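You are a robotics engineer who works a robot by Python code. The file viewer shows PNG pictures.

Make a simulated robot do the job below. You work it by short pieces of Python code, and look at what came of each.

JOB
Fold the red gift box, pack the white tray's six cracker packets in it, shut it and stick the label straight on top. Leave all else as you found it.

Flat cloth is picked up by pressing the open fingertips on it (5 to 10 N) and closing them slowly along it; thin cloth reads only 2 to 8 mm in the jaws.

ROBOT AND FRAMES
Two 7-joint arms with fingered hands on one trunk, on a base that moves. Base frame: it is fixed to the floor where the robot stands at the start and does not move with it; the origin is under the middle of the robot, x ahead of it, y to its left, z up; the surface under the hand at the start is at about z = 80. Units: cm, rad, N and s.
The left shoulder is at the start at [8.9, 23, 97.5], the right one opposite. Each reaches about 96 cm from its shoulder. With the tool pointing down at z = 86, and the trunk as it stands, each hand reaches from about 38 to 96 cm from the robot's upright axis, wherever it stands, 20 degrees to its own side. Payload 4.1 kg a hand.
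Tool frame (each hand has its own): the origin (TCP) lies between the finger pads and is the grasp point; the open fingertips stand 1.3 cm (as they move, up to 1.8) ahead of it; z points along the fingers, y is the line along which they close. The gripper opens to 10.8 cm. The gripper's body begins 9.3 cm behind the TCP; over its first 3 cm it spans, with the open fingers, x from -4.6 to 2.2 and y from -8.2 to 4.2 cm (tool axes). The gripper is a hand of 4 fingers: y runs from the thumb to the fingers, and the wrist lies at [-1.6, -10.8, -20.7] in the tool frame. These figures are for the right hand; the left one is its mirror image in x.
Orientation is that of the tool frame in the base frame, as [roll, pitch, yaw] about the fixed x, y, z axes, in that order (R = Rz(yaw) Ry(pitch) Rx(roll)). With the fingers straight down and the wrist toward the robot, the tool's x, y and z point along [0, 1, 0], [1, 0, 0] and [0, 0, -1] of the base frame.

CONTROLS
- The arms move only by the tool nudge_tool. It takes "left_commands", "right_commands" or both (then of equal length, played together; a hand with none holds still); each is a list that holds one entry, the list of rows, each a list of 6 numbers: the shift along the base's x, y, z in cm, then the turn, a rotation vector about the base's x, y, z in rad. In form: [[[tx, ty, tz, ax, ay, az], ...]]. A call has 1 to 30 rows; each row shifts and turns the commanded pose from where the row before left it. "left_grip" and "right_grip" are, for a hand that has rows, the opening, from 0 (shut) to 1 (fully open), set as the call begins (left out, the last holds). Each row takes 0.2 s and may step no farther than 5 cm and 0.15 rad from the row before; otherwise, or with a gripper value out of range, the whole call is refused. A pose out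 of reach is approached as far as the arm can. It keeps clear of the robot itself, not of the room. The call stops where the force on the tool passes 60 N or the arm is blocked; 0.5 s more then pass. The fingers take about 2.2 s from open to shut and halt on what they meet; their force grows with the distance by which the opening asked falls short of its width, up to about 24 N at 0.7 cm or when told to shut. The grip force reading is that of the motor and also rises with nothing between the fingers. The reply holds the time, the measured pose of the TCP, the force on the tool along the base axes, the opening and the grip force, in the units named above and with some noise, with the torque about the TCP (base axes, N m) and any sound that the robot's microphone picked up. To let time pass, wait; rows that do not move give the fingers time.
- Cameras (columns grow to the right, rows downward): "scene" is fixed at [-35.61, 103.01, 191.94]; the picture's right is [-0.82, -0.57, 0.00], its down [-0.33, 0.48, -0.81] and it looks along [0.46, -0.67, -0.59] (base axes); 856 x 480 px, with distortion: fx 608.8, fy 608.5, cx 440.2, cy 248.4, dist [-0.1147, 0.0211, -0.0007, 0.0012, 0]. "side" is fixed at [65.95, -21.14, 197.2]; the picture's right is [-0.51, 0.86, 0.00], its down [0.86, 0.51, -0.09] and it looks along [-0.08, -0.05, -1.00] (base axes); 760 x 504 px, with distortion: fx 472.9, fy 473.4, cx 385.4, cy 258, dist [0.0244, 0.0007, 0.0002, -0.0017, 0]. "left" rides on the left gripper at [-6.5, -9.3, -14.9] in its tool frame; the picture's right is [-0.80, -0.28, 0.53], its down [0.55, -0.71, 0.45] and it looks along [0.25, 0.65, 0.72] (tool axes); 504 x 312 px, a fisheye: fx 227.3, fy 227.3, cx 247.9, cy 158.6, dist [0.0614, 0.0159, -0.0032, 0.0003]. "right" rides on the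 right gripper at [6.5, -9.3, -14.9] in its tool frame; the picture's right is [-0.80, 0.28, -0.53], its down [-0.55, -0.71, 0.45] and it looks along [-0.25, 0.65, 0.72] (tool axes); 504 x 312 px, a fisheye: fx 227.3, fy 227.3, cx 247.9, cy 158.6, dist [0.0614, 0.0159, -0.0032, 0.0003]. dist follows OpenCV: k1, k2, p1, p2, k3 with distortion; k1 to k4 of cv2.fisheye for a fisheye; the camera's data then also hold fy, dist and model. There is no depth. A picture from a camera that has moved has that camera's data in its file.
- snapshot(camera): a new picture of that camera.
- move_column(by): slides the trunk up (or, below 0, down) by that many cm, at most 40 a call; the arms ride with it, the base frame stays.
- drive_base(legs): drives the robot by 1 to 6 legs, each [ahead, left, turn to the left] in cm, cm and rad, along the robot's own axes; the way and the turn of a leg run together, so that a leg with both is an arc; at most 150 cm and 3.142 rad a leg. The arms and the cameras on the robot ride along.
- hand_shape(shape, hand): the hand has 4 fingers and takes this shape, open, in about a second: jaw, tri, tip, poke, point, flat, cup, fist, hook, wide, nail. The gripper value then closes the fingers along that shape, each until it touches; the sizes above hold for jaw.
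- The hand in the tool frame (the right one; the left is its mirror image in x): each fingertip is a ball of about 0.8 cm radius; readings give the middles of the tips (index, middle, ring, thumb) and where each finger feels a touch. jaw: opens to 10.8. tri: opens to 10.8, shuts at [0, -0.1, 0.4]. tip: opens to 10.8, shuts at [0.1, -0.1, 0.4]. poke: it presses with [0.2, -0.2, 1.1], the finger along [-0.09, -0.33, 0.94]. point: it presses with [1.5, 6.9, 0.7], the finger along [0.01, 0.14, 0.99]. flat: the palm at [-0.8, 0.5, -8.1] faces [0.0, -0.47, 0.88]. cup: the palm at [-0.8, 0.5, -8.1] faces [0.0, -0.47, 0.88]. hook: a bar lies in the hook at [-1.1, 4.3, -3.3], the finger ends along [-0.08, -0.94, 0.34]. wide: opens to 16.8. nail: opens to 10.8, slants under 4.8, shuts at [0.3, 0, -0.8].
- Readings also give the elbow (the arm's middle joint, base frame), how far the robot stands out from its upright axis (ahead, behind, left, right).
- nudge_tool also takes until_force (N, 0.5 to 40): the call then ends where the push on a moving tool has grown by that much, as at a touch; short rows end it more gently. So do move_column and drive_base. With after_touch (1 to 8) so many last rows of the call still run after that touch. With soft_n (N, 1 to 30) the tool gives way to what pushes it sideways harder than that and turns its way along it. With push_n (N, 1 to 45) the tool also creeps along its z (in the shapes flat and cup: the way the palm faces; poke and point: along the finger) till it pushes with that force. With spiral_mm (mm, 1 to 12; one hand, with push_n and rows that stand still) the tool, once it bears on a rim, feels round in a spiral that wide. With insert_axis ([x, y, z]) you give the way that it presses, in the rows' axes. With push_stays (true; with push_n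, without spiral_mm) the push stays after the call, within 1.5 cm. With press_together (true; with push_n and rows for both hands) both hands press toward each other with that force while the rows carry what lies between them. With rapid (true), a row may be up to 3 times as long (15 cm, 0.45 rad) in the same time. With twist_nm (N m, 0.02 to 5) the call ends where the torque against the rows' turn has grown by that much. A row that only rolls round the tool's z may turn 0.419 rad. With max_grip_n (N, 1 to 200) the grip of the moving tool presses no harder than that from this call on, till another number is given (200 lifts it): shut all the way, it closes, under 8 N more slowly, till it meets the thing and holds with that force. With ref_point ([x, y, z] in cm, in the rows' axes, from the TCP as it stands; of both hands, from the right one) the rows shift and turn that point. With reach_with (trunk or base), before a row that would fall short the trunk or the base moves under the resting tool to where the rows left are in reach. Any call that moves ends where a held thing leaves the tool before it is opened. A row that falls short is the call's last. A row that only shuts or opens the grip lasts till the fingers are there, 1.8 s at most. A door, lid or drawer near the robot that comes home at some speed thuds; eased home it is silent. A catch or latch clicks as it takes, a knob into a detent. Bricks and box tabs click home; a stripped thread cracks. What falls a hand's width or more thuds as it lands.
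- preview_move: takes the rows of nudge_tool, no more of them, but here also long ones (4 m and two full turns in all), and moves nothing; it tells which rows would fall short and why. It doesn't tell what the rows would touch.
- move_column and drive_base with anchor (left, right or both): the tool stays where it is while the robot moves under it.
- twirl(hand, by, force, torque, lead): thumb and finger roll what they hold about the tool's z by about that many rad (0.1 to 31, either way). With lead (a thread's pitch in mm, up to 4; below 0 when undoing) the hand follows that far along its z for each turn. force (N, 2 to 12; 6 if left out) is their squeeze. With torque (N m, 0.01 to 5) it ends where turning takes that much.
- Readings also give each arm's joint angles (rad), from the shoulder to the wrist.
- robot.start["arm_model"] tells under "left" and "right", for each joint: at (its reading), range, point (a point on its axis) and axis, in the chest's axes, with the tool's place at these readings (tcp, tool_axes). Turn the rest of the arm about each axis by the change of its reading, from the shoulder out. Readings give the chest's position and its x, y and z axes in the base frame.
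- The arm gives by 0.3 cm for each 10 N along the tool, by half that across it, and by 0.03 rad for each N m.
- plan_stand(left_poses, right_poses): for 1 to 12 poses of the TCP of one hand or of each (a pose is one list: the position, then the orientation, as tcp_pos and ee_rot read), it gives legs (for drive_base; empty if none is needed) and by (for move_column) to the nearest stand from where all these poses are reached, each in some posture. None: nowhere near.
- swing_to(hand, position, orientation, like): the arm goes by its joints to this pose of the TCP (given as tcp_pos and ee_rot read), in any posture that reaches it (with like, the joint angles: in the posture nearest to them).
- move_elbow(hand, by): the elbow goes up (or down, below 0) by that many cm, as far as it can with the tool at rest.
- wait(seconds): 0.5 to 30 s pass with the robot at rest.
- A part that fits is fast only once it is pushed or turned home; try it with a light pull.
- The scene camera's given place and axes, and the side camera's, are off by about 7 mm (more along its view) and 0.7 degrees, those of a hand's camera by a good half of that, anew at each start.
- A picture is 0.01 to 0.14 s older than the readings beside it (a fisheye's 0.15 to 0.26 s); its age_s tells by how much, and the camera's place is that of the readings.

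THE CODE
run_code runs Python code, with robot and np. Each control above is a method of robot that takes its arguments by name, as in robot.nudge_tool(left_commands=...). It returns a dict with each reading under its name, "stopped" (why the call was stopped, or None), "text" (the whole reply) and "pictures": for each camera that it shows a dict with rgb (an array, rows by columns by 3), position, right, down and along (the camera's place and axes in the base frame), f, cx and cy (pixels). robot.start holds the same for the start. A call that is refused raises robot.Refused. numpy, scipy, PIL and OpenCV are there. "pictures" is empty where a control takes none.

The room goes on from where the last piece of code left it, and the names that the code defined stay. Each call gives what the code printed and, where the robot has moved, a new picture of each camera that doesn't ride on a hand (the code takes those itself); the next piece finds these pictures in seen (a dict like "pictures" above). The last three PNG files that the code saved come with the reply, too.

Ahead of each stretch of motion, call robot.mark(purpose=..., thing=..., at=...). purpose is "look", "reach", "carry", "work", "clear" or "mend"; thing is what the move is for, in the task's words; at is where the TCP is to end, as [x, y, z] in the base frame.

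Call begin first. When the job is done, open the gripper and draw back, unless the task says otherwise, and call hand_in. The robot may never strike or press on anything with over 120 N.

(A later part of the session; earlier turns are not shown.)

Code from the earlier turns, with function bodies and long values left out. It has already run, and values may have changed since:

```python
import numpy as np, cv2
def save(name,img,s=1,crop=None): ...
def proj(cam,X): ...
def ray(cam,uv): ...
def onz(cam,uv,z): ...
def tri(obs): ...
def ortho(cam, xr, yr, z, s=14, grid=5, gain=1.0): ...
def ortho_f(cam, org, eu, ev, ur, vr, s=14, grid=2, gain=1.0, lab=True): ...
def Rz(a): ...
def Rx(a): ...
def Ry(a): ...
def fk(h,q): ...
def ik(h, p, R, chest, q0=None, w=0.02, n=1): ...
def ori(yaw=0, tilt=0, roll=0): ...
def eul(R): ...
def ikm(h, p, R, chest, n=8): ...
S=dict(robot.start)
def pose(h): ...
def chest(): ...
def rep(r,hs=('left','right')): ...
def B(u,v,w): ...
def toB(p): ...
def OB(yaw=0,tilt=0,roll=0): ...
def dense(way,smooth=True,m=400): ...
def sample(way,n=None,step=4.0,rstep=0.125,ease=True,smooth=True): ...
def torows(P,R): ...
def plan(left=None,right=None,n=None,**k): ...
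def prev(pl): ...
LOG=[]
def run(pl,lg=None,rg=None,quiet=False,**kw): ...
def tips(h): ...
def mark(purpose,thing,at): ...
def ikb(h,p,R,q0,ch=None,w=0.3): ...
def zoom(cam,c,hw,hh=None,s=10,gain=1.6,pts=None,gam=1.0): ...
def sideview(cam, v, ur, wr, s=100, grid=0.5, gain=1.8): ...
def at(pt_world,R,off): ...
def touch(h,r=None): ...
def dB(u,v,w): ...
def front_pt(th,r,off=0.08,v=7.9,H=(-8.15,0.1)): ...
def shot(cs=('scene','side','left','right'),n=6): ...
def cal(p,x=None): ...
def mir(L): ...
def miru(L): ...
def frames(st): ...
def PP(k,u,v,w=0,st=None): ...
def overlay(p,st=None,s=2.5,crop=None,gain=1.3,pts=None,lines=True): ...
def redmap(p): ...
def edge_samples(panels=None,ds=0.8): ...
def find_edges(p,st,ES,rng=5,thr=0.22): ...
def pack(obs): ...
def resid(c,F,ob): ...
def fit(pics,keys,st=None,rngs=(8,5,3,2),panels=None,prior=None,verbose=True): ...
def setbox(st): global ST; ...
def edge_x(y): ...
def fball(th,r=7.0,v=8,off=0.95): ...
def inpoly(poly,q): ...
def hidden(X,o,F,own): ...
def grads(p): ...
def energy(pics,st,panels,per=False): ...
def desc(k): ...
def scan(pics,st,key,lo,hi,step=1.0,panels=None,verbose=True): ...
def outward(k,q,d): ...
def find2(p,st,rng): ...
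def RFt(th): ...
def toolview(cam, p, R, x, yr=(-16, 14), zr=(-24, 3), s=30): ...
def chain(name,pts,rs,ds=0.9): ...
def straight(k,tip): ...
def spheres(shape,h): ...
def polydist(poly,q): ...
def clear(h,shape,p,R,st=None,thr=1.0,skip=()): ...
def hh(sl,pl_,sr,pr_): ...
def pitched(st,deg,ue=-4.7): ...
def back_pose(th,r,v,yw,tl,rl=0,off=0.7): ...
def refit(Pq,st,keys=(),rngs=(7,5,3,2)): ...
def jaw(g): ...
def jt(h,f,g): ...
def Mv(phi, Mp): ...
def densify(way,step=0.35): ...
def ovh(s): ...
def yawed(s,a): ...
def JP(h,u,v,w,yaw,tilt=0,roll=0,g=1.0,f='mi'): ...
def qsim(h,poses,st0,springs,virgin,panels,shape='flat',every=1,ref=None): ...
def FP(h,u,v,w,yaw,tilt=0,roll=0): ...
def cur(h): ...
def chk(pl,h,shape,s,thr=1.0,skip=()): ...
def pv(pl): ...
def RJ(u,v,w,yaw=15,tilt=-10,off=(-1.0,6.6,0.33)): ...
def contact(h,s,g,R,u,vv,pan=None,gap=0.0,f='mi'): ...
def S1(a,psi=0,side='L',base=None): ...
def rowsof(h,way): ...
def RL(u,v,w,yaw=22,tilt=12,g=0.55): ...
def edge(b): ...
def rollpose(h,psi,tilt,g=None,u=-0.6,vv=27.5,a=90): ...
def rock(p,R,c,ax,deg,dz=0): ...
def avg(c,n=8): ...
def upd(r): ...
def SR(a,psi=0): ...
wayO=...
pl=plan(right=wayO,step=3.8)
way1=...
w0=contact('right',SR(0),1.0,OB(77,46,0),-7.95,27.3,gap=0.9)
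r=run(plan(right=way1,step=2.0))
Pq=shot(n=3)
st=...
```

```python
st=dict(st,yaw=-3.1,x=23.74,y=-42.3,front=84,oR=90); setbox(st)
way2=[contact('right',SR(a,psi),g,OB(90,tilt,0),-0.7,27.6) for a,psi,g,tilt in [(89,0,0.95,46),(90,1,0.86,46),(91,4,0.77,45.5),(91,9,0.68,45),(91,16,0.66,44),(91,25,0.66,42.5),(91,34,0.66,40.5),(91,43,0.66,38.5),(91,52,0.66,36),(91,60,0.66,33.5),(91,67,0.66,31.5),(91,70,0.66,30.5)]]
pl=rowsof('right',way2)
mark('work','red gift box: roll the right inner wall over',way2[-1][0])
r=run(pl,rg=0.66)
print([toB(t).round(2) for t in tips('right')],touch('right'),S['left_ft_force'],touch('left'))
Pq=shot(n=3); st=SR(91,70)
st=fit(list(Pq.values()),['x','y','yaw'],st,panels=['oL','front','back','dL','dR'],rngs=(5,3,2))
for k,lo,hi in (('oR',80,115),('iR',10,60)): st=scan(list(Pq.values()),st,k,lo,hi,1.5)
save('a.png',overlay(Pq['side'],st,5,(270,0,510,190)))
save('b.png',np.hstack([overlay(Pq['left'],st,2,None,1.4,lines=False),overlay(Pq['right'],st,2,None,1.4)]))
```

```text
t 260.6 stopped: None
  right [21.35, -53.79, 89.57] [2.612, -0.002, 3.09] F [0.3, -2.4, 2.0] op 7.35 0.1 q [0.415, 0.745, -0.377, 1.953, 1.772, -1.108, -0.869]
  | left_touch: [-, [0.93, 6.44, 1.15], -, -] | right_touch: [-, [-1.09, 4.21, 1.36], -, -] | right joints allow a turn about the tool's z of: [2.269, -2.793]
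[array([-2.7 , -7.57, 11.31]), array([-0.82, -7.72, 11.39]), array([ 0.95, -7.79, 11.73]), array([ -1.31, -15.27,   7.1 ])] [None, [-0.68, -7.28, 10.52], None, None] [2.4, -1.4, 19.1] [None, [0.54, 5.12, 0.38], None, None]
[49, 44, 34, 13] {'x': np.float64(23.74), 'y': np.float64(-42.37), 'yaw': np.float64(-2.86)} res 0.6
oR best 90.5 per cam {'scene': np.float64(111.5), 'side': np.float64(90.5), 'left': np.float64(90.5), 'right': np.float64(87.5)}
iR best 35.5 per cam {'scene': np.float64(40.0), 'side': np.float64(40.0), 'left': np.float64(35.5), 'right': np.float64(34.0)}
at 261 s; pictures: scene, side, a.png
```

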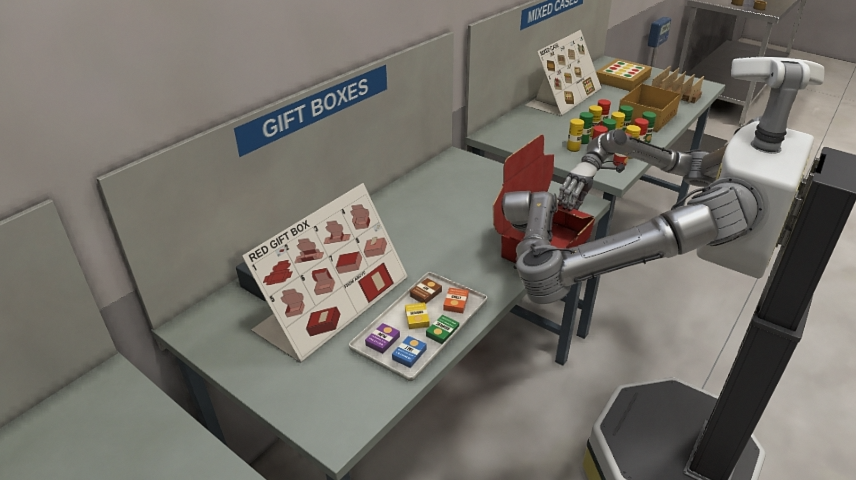

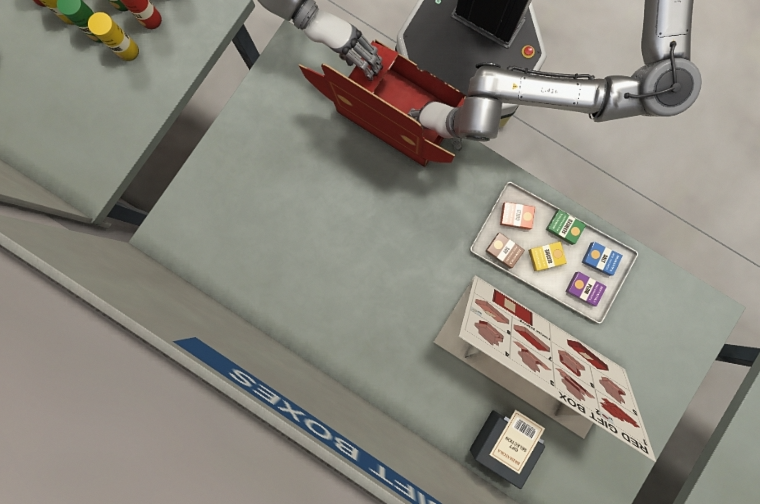

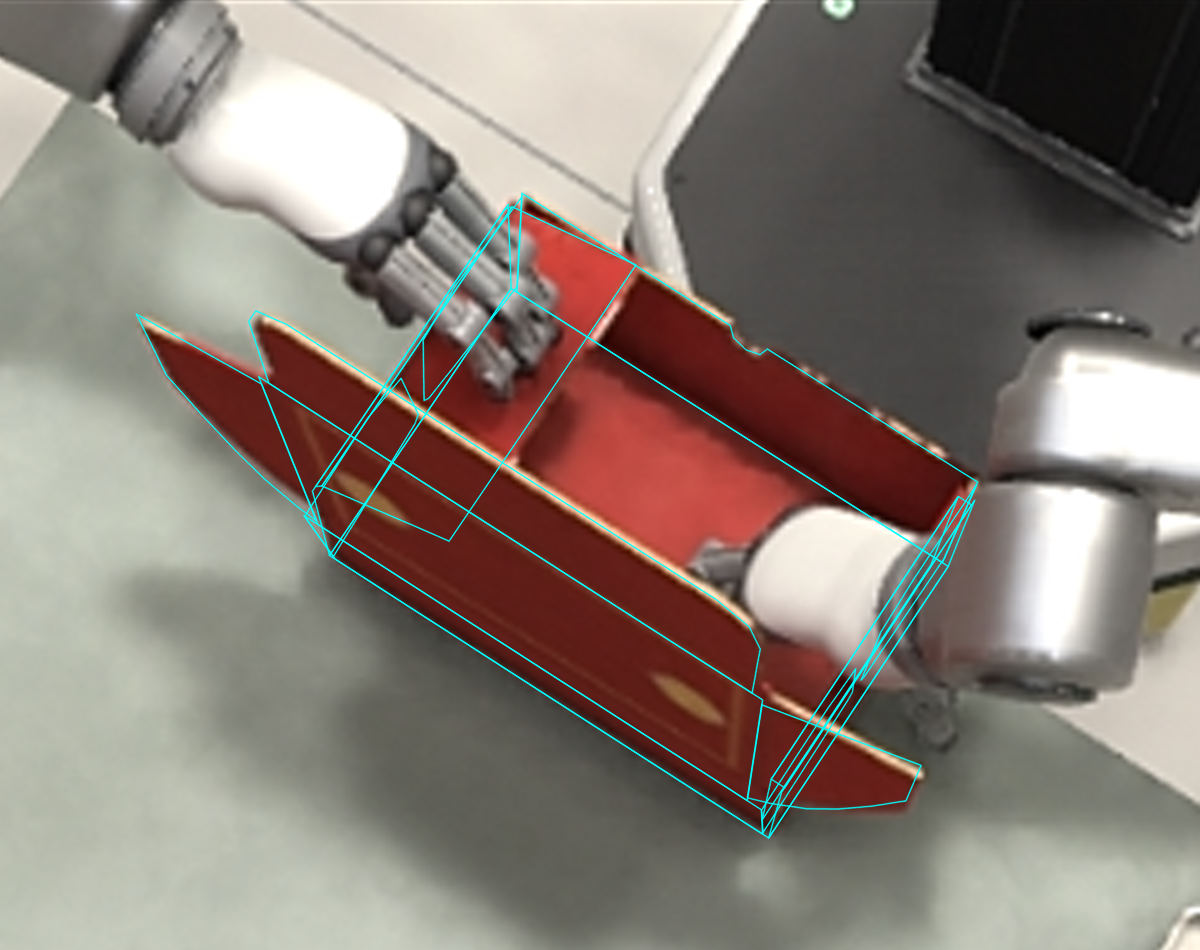

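View /workdir/runs/start0/b.png

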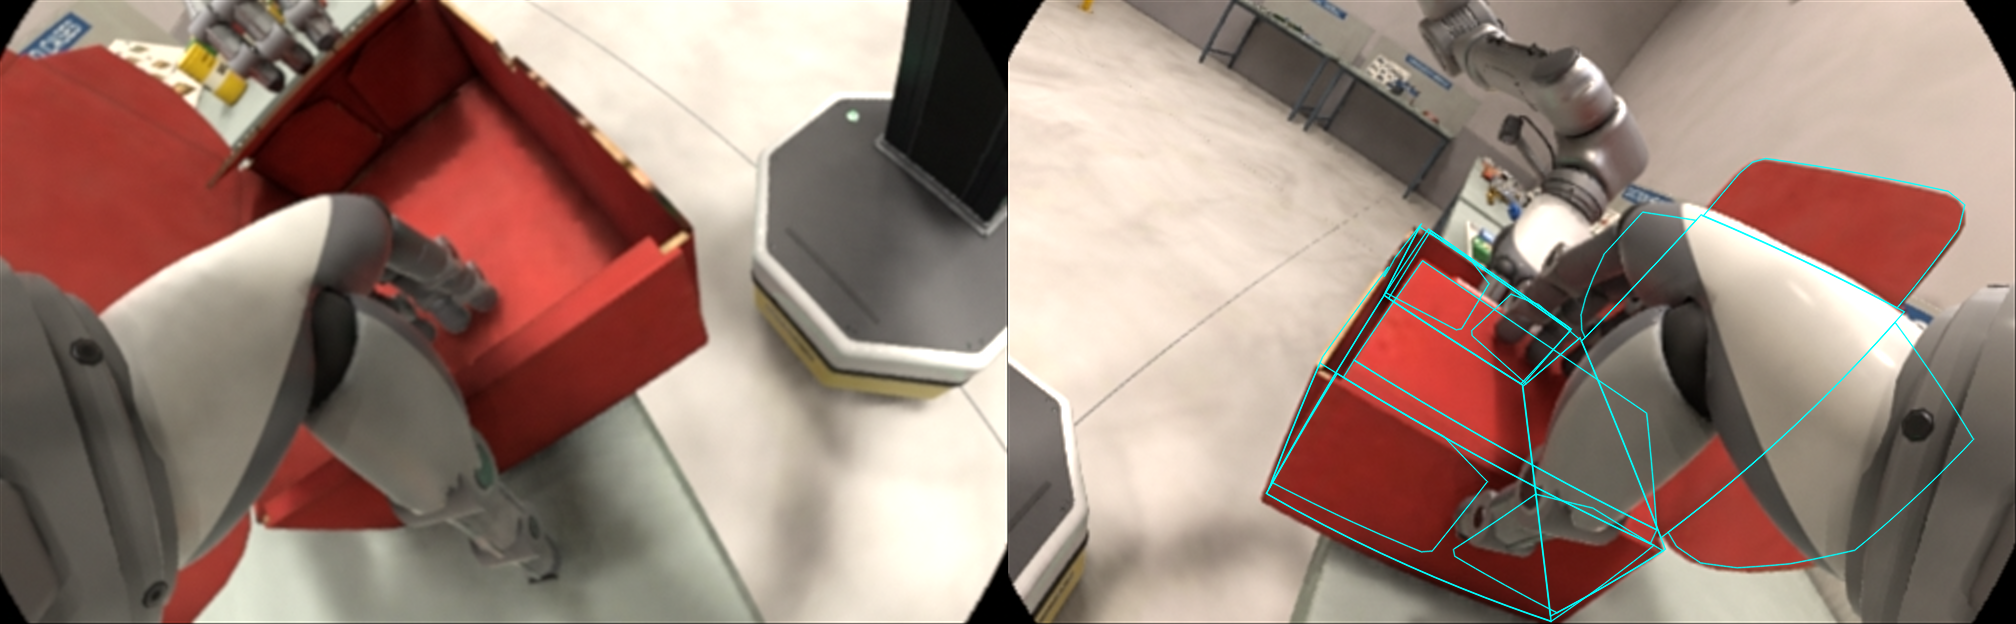

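```python
st=dict(st,oR=90); setbox(st)
way3=[rollpose('right',psi,tilt,0.57,-0.6,27.4)[0] for psi,tilt in ((76,29),(84,27),(93,24),(102,21),(111,17.5),(118,15))]
wB=[rollpose('right',psi,tilt,g,-0.6,27.2)[0] for psi,tilt,g in ((131,11,0.47),(143,7,0.38),(148,5,0.37))]
wC=[rollpose('right',psi,tilt,g,-0.6,27.2)[0] for psi,tilt,g in ((158,3,0.28),(165,2,0.22),(171,1,0.17),(175,0,0.13),(178,0,0.10))]
print([toB(w[0]).round(2) for w in wC])
mark('work','red gift box: press the right inner wall out against the ears',wC[-1][0])
r=run(rowsof('right',way3),rg=0.57,quiet=True); print(r['stopped'],touch('right'),S['right_ft_force'])
if not r['stopped']:
    r=run(rowsof('right',wB),rg=0.37,quiet=True); print(r['stopped'],touch('right'),S['right_ft_force'])
if not r['stopped']:
    r=run(rowsof('right',wC+[wC[-1]]*12),rg=0.0); print(touch('right'),S['right_fingertips'],S['left_ft_force'])
Pq=shot(['left','right'],3)
save('b.png',np.hstack([overlay(Pq['left'],st,2,None,1.4,lines=False),overlay(Pq['right'],st,2,None,1.4,lines=False)]))
```

```text
[array([ -1.6 , -11.99,   3.74]), array([ -1.6 , -12.24,   3.43]), array([ -1.6 , -12.49,   3.23]), array([ -1.6 , -12.63,   3.12]), array([ -1.6 , -12.75,   3.04])]
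None [[-2.6, -7.54, 6.3], [-0.81, -6.92, 6.14], None, None] [-0.7, 0.3, 4.0]
None [[-2.56, -8.6, 3.91], [-0.78, -8.64, 3.7], None, None] [0.3, 2.0, 1.3]
t 267.3 stopped: None
  right [21.36, -55.14, 83.15] [-3.128, -0.006, 3.091] F [0.6, -5.0, 2.5] op 1.51 23.9 q [0.593, 0.761, -0.7, 1.988, 1.319, -1.267, -0.532]
  | left_mean force: [0.68, 1.46, 20.27] | left_touch: [-, [0.97, 6.33, 1.29], -, -] | right_mean force: [0.14, 1.71, 1.44] | right_touch: [[0.82, 0.78, 0.31], [-1.07, 0.8, 0.16], -, [0.13, -0.08, -0.07]] | right joints allow a turn about the tool's z of: [2.443, -3.142]
[[-2.56, -12.09, 2.83], [-0.67, -12.07, 2.97], None, [-1.87, -12.95, 3.22]] [[0.76, 1.26, 0.28], [-1.01, 1.43, 0.27], [-2.67, 1.49, -0.06], [0.26, -0.68, 0.01]] [-0.1, 2.0, 21.2]
at 267 s; pictures: scene, side
```

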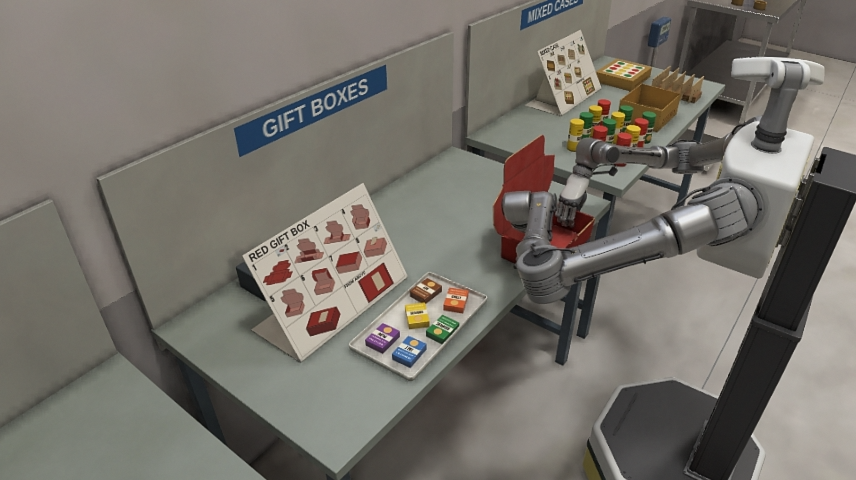

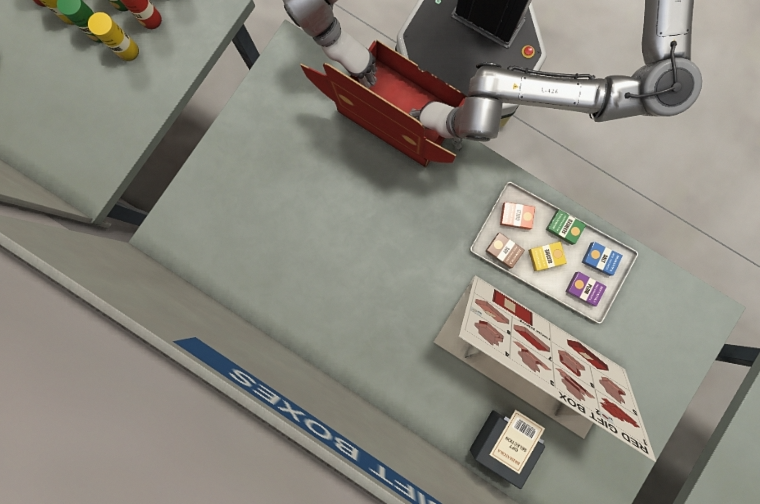

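View /workdir/runs/start0/b.png

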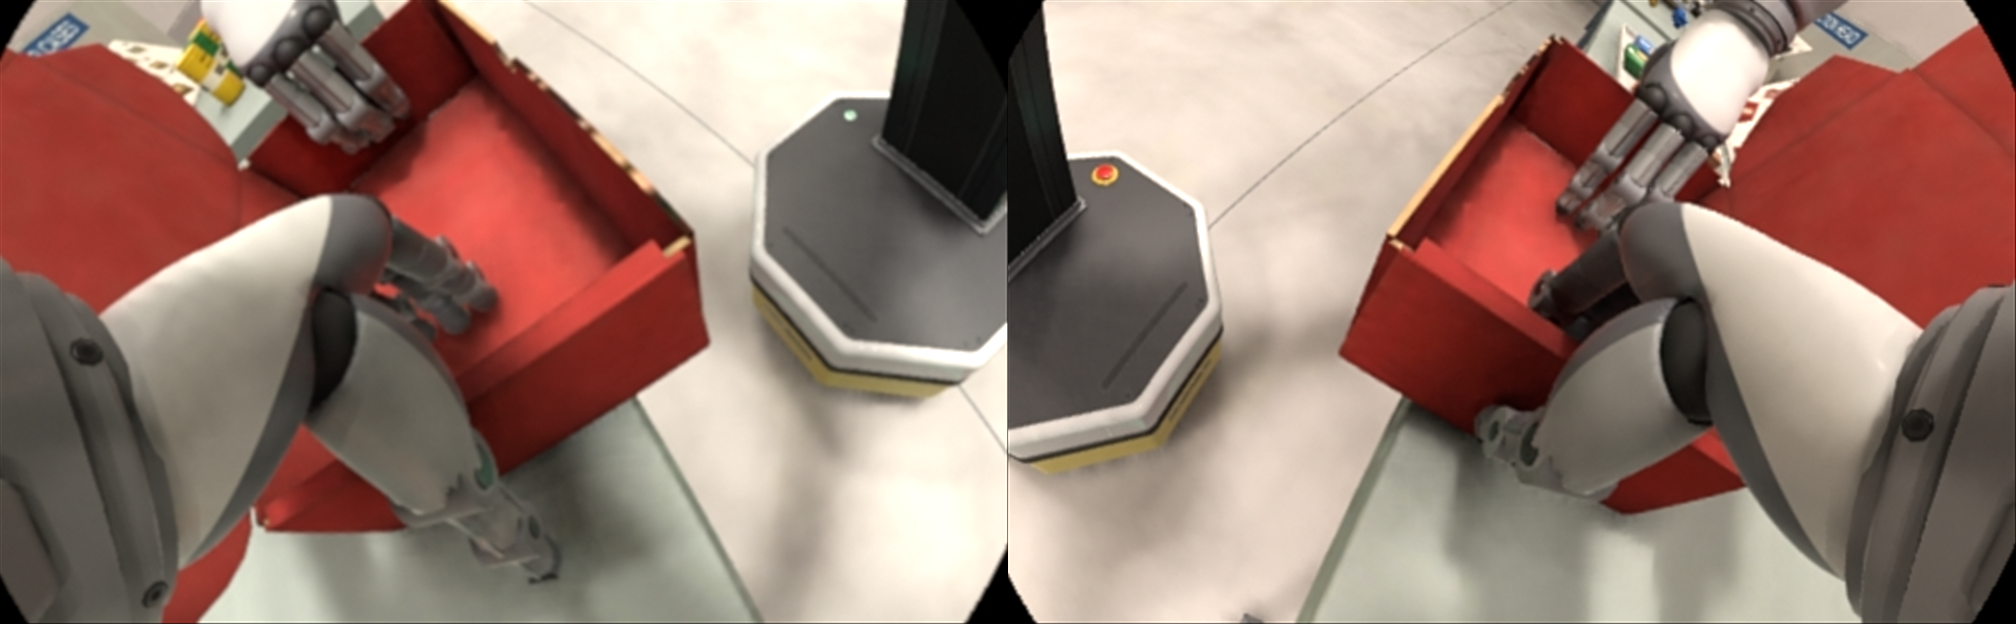

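```python
p,R=cur('right'); th=p+R@np.array([0.1,-0.5,0.1]); ax=R[:,0]
w=rock(p,R,th,ax,8); print((w[0]+w[1]@[0,1.2,0.3])-(p+R@[0,1.2,0.3]))
mark('work','red gift box: press the right tabs down into their slots',w[0]+[0,0,-0.8])
r=run(rowsof('right',[rock(p,R,th,ax,a,dz) for a,dz in ((2,-0.2),(4,-0.4),(7,-0.6),(9,-0.8),(9,-0.8),(9,-0.8),(9,-0.8))])); print(r['text'])
Pq=shot(['left','right'],6)
save('c.png',overlay(Pq['left'],st,7,(110,0,270,130),2.0,lines=False))
```

```text
[-0.00221254 -0.04432372 -0.23464789]
t 269.2 stopped: None
  right [21.44, -54.94, 82.99] [-2.982, 0.002, 3.093] F [-2.8, -4.1, 20.5] op 1.35 24.4 q [0.663, 0.735, -0.782, 1.99, 1.223, -1.36, -0.435]
  | left_mean force: [1.23, 2.97, 19.82] | left_touch: [-, [0.86, 6.39, 1.22], -, -] | right_mean force: [-2.5, -4.43, 20.15] | right_touch: [[0.71, 0.63, 0.24], [-1.01, 0.6, 0.21], [-2.71, 0.6, -0.01], [0.17, -0.36, -0.07]] | right joints allow a turn about the tool's z of: [2.443, -3.142]
time: 269.2
left_tcp_pos: [23.78, -30.82, 82.44]
left_ee_rot: [-3.008, -0.012, -0.059]
left_ft_force: [1.1, 2.3, 20.5]
left_mean force: [1.23, 2.97, 19.82]
left_wrist_torque: [-1.21, -0.17, 0.09]
left_opening: 10.39
left_finger_force: 0.0
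left_shape: jaw
left_fingertips: [[-0.84, 6.2, 0.28], [0.94, 6.18, 0.4], [2.8, 6.2, 0.03], [0.67, -6.07, 0.19]]
left_touch: [-, [0.86, 6.39, 1.22], -, -]
left_joint angles: [0.913, 0.834, -1.105, 1.892, 1.41, -1.075, -0.52]
left_elbow: [4.68, 3.78, 108.24]
right_tcp_pos: [21.44, -54.94, 82.99]
right_ee_rot: [-2.982, 0.002, 3.093]
right_ft_force: [-2.8, -4.1, 20.5]
right_mean force: [-2.5, -4.43, 20.15]
right_wrist_torque: [0.1, 0.09, -0.02]
right_opening: 1.35
right_finger_force: 24.4
right_shape: jaw
right_fingertips: [[0.65, 1.04, 0.3], [-0.94, 1.24, 0.09], [-2.75, 1.19, -0.16], [0.1, -0.95, 0.13]]
right_touch: [[0.71, 0.63, 0.24], [-1.01, 0.6, 0.21], [-2.71, 0.6, -0.01], [0.17, -0.36, -0.07]]
right_joint angles: [0.663, 0.735, -0.782, 1.99, 1.223, -1.36, -0.435]
right_elbow: [-0.86, -87.09, 100.54]
right joints allow a turn about the tool's z of: [2.443, -3.142]
trunk travel left (down, up): [-72.0, 22.0]
robot x, y, heading: [-32.68, -42.1, -0.009]
stands out: [63.0, 28.9, 53.0, 53.2]
chest position: [-32.63, -41.88, 121.36]
chest axes: [[1.0, -0.0054, -0.0002], [0.0054, 1.0, 0.0], [0.0002, 0.0, 1.0]]
at 269 s; pictures: scene, side, c.png
```

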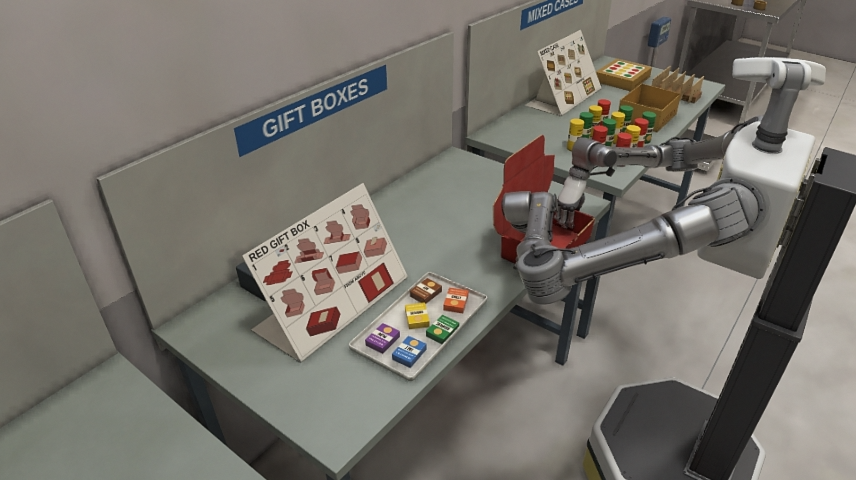

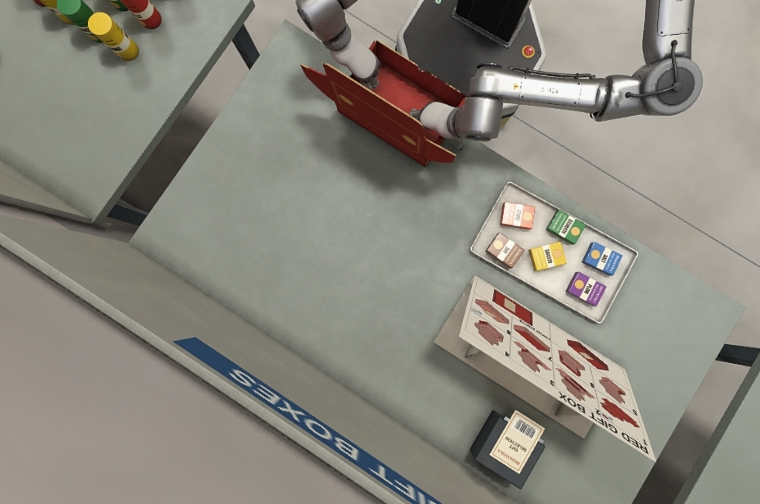

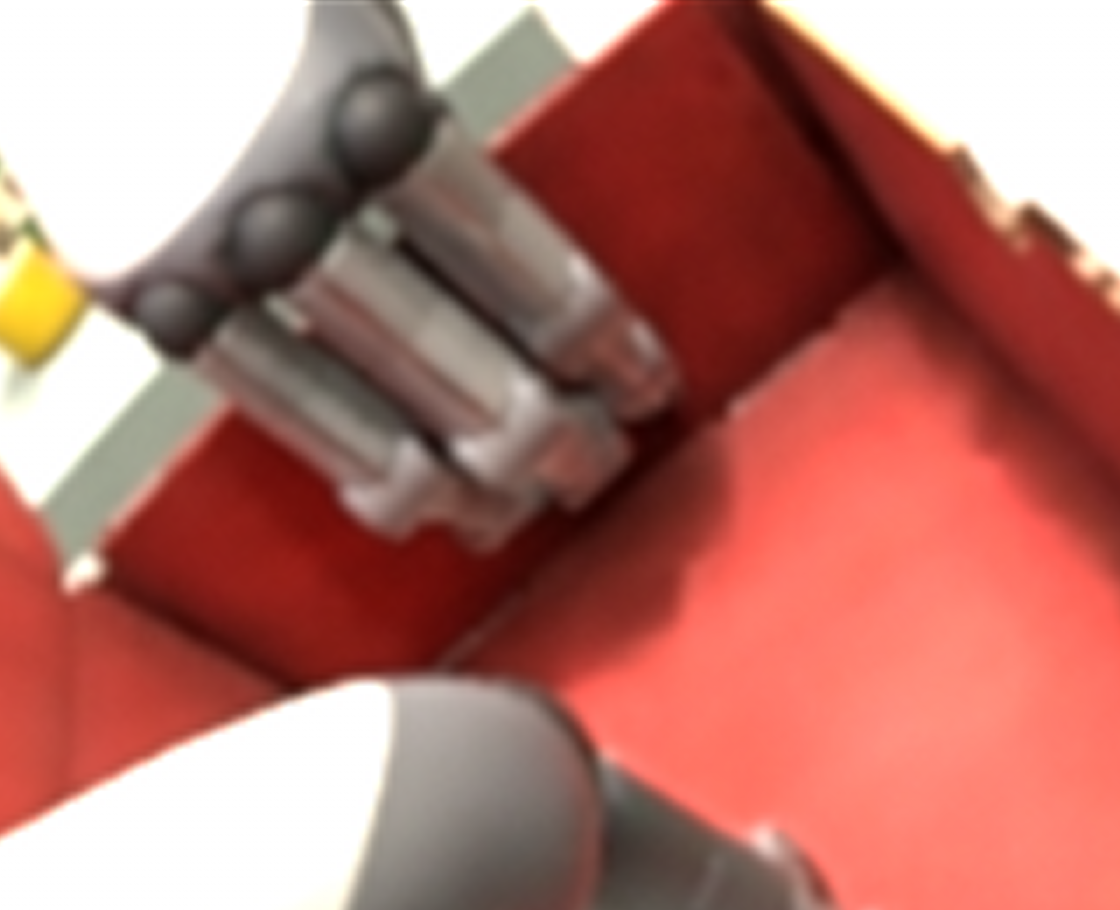

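```python
ks=set()
for L in LOG:
    ks|=set(L.keys())
    for l in L['text'].split('\n'):
        if any(k in l.lower() for k in ('click','sound','heard','thud','micro')): print(L.get('time'),l)
print(sorted(ks))
Pq=shot(['left','right','side'],10)
def enh(p,crop,s=8,gam=0.6):
    im=overlay(p,st,s,crop,1.0,lines=False).astype(float)/255; return (np.clip(im,0,1)**gam*255).astype(np.uint8)
save('a.png',enh(Pq['left'],(150,20,260,110),11))
save('b.png',enh(Pq['right'],(215,0,385,110),7))
```

```text
['chest axes', 'chest position', 'left hand out of reach, approached as far as the arm can', "left joints allow a turn about the tool's z of", 'left_ee_rot', 'left_elbow', 'left_finger_force', 'left_fingertips', 'left_ft_force', 'left_joint angles', 'left_mean force', 'left_opening', 'left_shape', 'left_tcp_pos', 'left_touch', 'left_wrist_torque', "right joints allow a turn about the tool's z of", 'right_ee_rot', 'right_elbow', 'right_finger_force', 'right_fingertips', 'right_ft_force', 'right_joint angles', 'right_mean force', 'right_opening', 'right_shape', 'right_still pressing with', 'right_tcp_pos', 'right_touch', 'right_wrist_torque', 'robot x, y, heading', 'stands out', 'stopped', 'stopped in row 10 (right hand)', 'stopped in row 12 (left hand)', 'stopped in row 5 (left hand)', 'stopped in row 5 (right hand)', 'stopped in row 8 (right hand)', 'stopped in row 9 (right hand)', 'text', 'time', 'trunk travel left (down, up)']
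at 269 s; pictures: a.png, b.png
```

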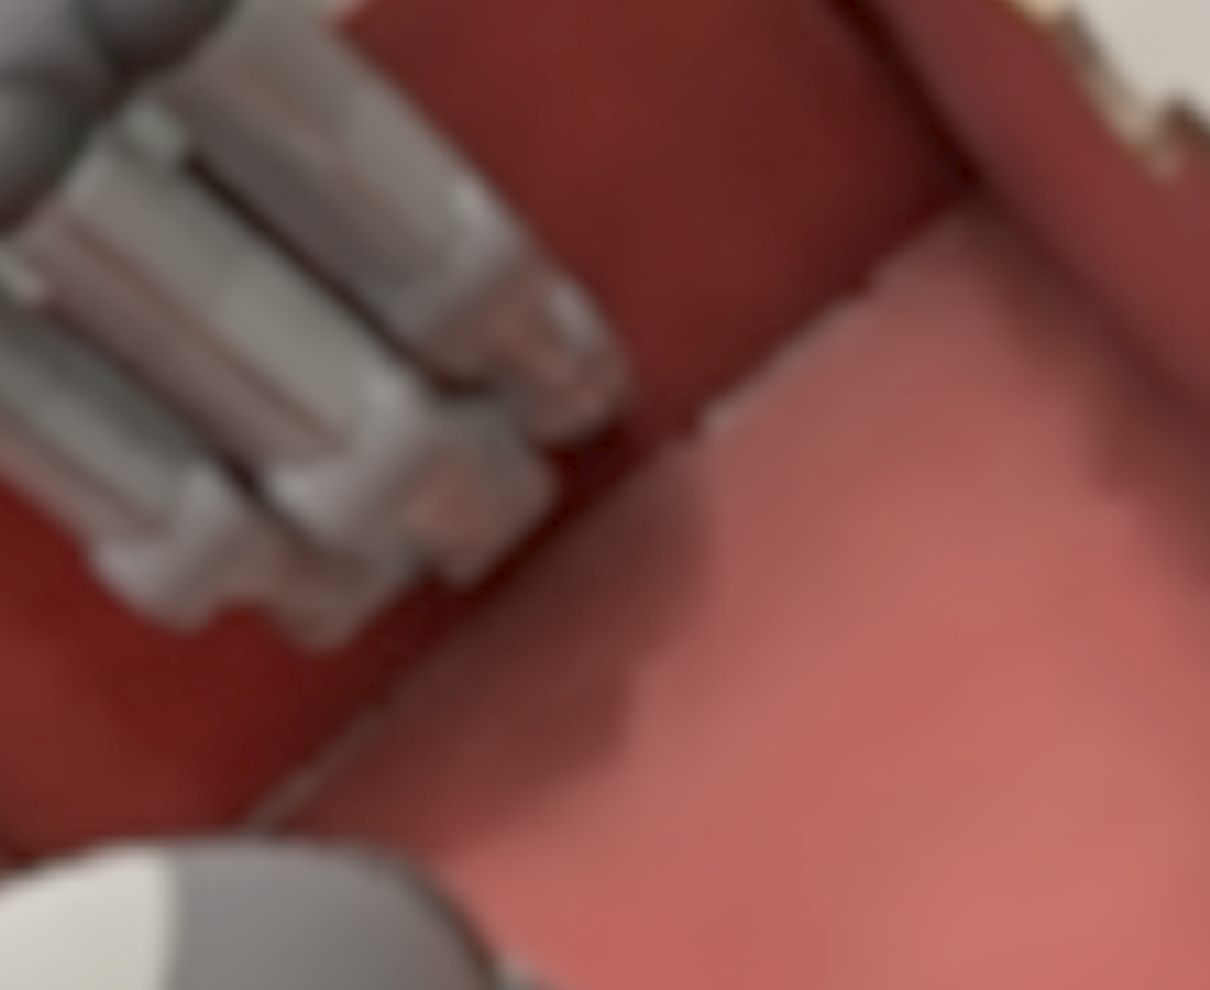

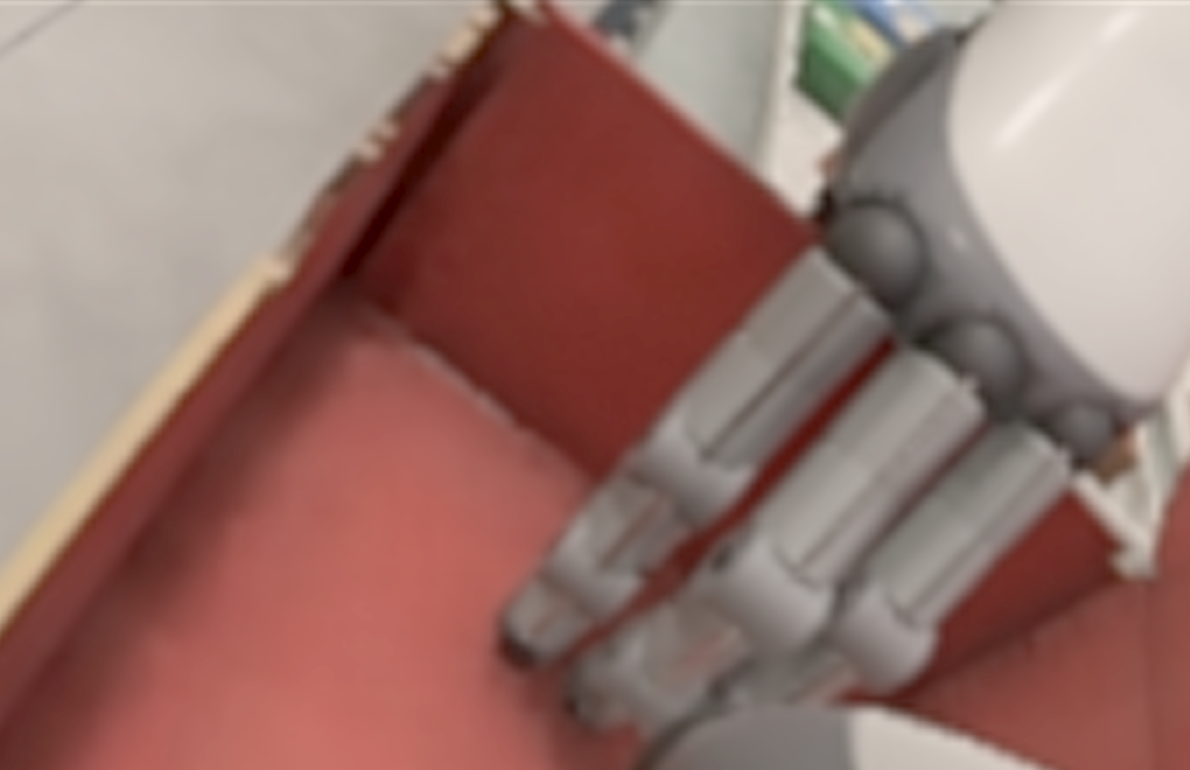

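```python
p,R=cur('right'); pm,Rm=pose('right')
way=[JP('left',0.8,5.6,4.0,-90,-11),JP('left',0.8,8.5,9.8,-90,-13),JP('left',0.8,12.45,9.7,-90,-14)]
pl=plan(left=way,step=3.0); chk(pl,'left',jaw(1),SR(90,180),0.8)
n=len(pl['left'][0])-1; pl.update(rowsof('right',[(p+[0,0,0.45],R)]*n))
mark('reach','red gift box: top of the left wall',way[-1][0])
r=run(pl)
p,R=cur('left')
mark('work','red gift box: press the top of the left wall down',p+[0,0,-1.6])
for z in (0.6,0.9,1.2,1.5,1.9):
    r=run(rowsof('left',[(p+[0,0,-z],R)]),quiet=True)
    ex=[l for l in r['text'].split('\n') if 'click' in l.lower() or 'sound' in l.lower()]
    print(z,toB(tips('left')[1]).round(2),S['left_ft_force'],touch('left'),ex,r['stopped'])
```

```text
0 ixT-table -0.8, miT-table -0.8, riT-floor -0.7, ixT-floor -0.6, miT-floor -0.6, riT-table -0.5, th0-oL 0.8, th0-sL 0.8
  1 ixT-floor -0.3, miT-floor -0.3, ixT-table -0.1, miT-table -0.1, riT-floor 0.1, riT-table 0.3
t 272.0 stopped: None
  left [24.49, -24.06, 91.65] [-2.902, -0.004, -0.05] F [-0.4, 0.4, -0.7] op 10.39 0.0 q [1.028, 1.009, -1.031, 1.993, 1.569, -1.237, -0.499]
  right [21.44, -54.89, 83.14] [-2.982, 0.0, 3.093] F [-0.9, -1.4, 9.3] op 1.34 24.1 q [0.663, 0.737, -0.782, 1.995, 1.222, -1.361, -0.429]
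  | right_touch: [[0.92, 0.55, 0.31], [-0.91, 0.65, 0.24], [-2.75, 0.61, 0.0], [0.11, -0.37, -0.04]] | left joints allow a turn about the tool's z of: [2.967, -1.92] | right joints allow a turn about the tool's z of: [2.443, -3.142]
0.6 [ 0.62 12.38  9.32] [-0.4, -0.3, -0.1] None [] None
0.9 [ 0.66 12.36  8.77] [0.1, 0.2, -0.1] None [] None
1.2 [ 0.69 12.32  8.73] [-0.7, -0.4, 2.9] [[-1.23, 12.69, 8.3], [0.77, 12.7, 8.21], None, None] ['heard: click, click'] None
1.5 [ 0.66 12.15  8.54] [0.1, -2.1, 3.6] [[-1.11, 12.75, 8.23], [0.7, 12.64, 8.09], None, None] [] None
1.9 [ 0.56 12.18  8.18] [0.5, -6.1, 8.3] [[-1.21, 12.83, 8.11], [0.55, 12.73, 8.04], None, None] [] None
at 276 s; pictures: scene, side
```

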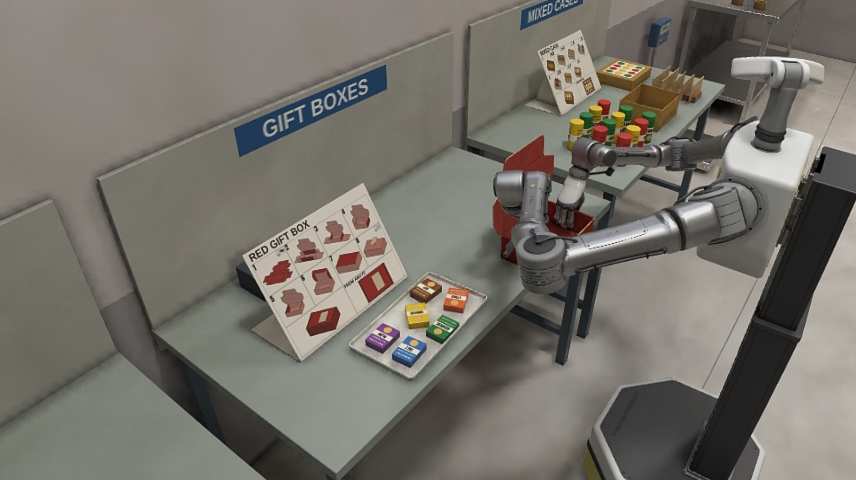

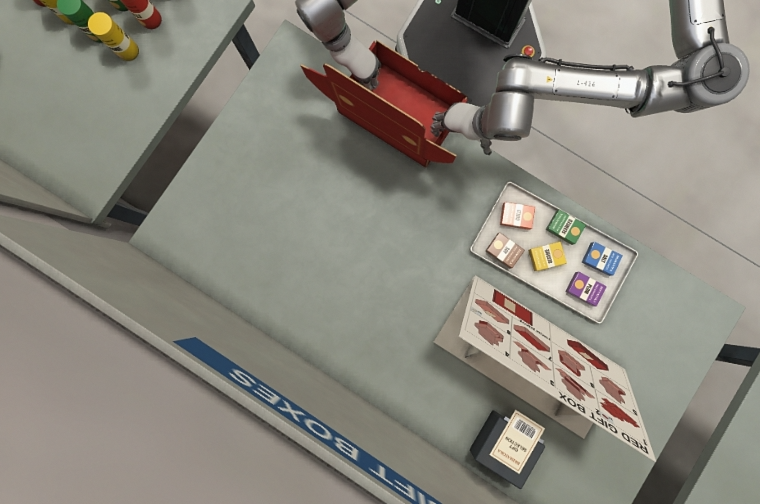

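```python
pL,RL_=cur('left'); pR,RR=cur('right')
g=0.6
way=[JP('right',0.0,8.9,4.2,-90,-8,0,g),JP('right',0.3,9.4,9.0,-90,-8,0,g),JP('right',0.5,11.5,10.0,-90,-8,0,g),JP('right',0.6,12.85,9.6,-90,-8,0,g)]
mark('reach','red gift box: top of the right wall',way[-1][0])
pl=rowsof('right',[(pR+[0,0,0.35],RR)]*4); pl.update(rowsof('left',[(pL+[0,0.15,0.45],RL_)]*4))
r=run(pl,rg=g,quiet=True); print(r['stopped'],S['right_opening'],S['left_ft_force'])
r=run(plan(right=way,step=3.0))
p,R=cur('right')
mark('work','red gift box: press the top of the right wall down',p+[0,0,-1.2])
r=run(rowsof('right',[(p+[0,0,-z],R) for z in (0.4,0.75,1.0,1.15,1.15)])); print(toB(tips('right')[1]).round(2),touch('right'))
```

```text
None 6.41 [-0.8, 0.8, 1.0]
t 279.3 stopped: None
  right [22.27, -59.15, 90.59] [-2.993, -0.004, 3.09] F [0.7, 0.2, -0.4] op 6.41 0.1 q [0.721, 0.86, -0.658, 2.058, 1.408, -1.433, -0.433]
  | right joints allow a turn about the tool's z of: [1.745, -2.967]
t 280.5 stopped: None
  right [22.3, -59.22, 89.47] [-2.991, -0.004, 3.09] F [0.0, 0.7, -0.1] op 6.41 0.0 q [0.707, 0.853, -0.672, 2.049, 1.389, -1.421, -0.445]
  | right joints allow a turn about the tool's z of: [1.745, -2.967]
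[  0.41 -12.93   8.39] None
at 281 s; pictures: scene, side
```

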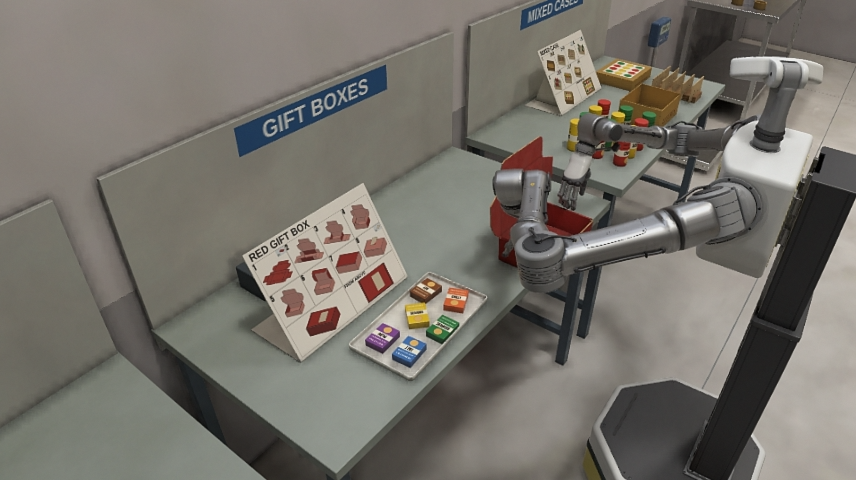

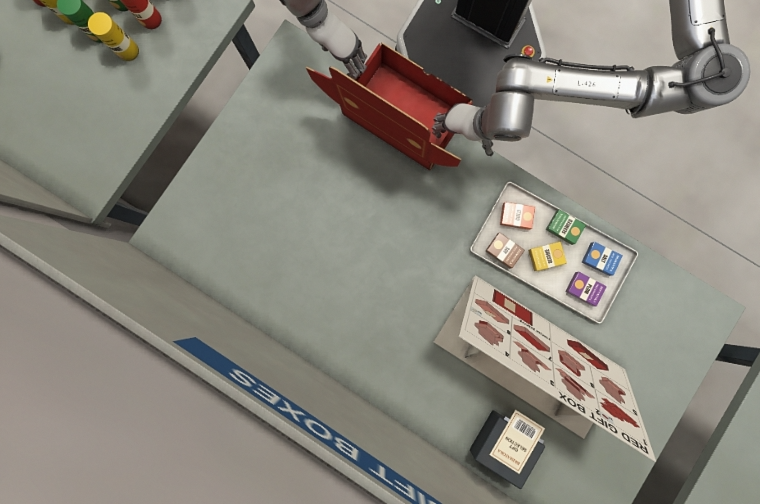

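```python
Pq=shot(n=4); st=dict(SR(90,180),y=-41.0)
st=fit(list(Pq.values()),['x','y','yaw'],st,panels=['oL','oR','front','back','dL','dR'],rngs=(9,7,5,3,2)); setbox(st)
print([toB(t).round(2) for t in tips('right')],[toB(t).round(2) for t in tips('left')],touch('left'),S['left_ft_force'])
save('a.png',overlay(Pq['side'],st,5,(280,10,500,190)))
save('b.png',np.hstack([overlay(Pq['left'],st,2,None,1.4),overlay(Pq['right'],st,2,None,1.4)]))
```

```text
[49, 71, 47, 11] {'x': np.float64(23.84), 'y': np.float64(-40.61), 'yaw': np.float64(-3.89)} res 0.45
[array([ -1.2 , -14.76,   8.49]), array([  0.67, -14.68,   8.39]), array([  2.45, -14.56,   8.91]), array([  0.16, -22.79,   9.83])] [array([-1.34, 11.  ,  8.26]), array([ 0.52, 10.97,  8.22]), array([ 2.3 , 10.77,  8.59]), array([-0.04, 22.68, 11.38])] None [-0.3, 0.2, 0.0]
at 281 s; pictures: a.png
```

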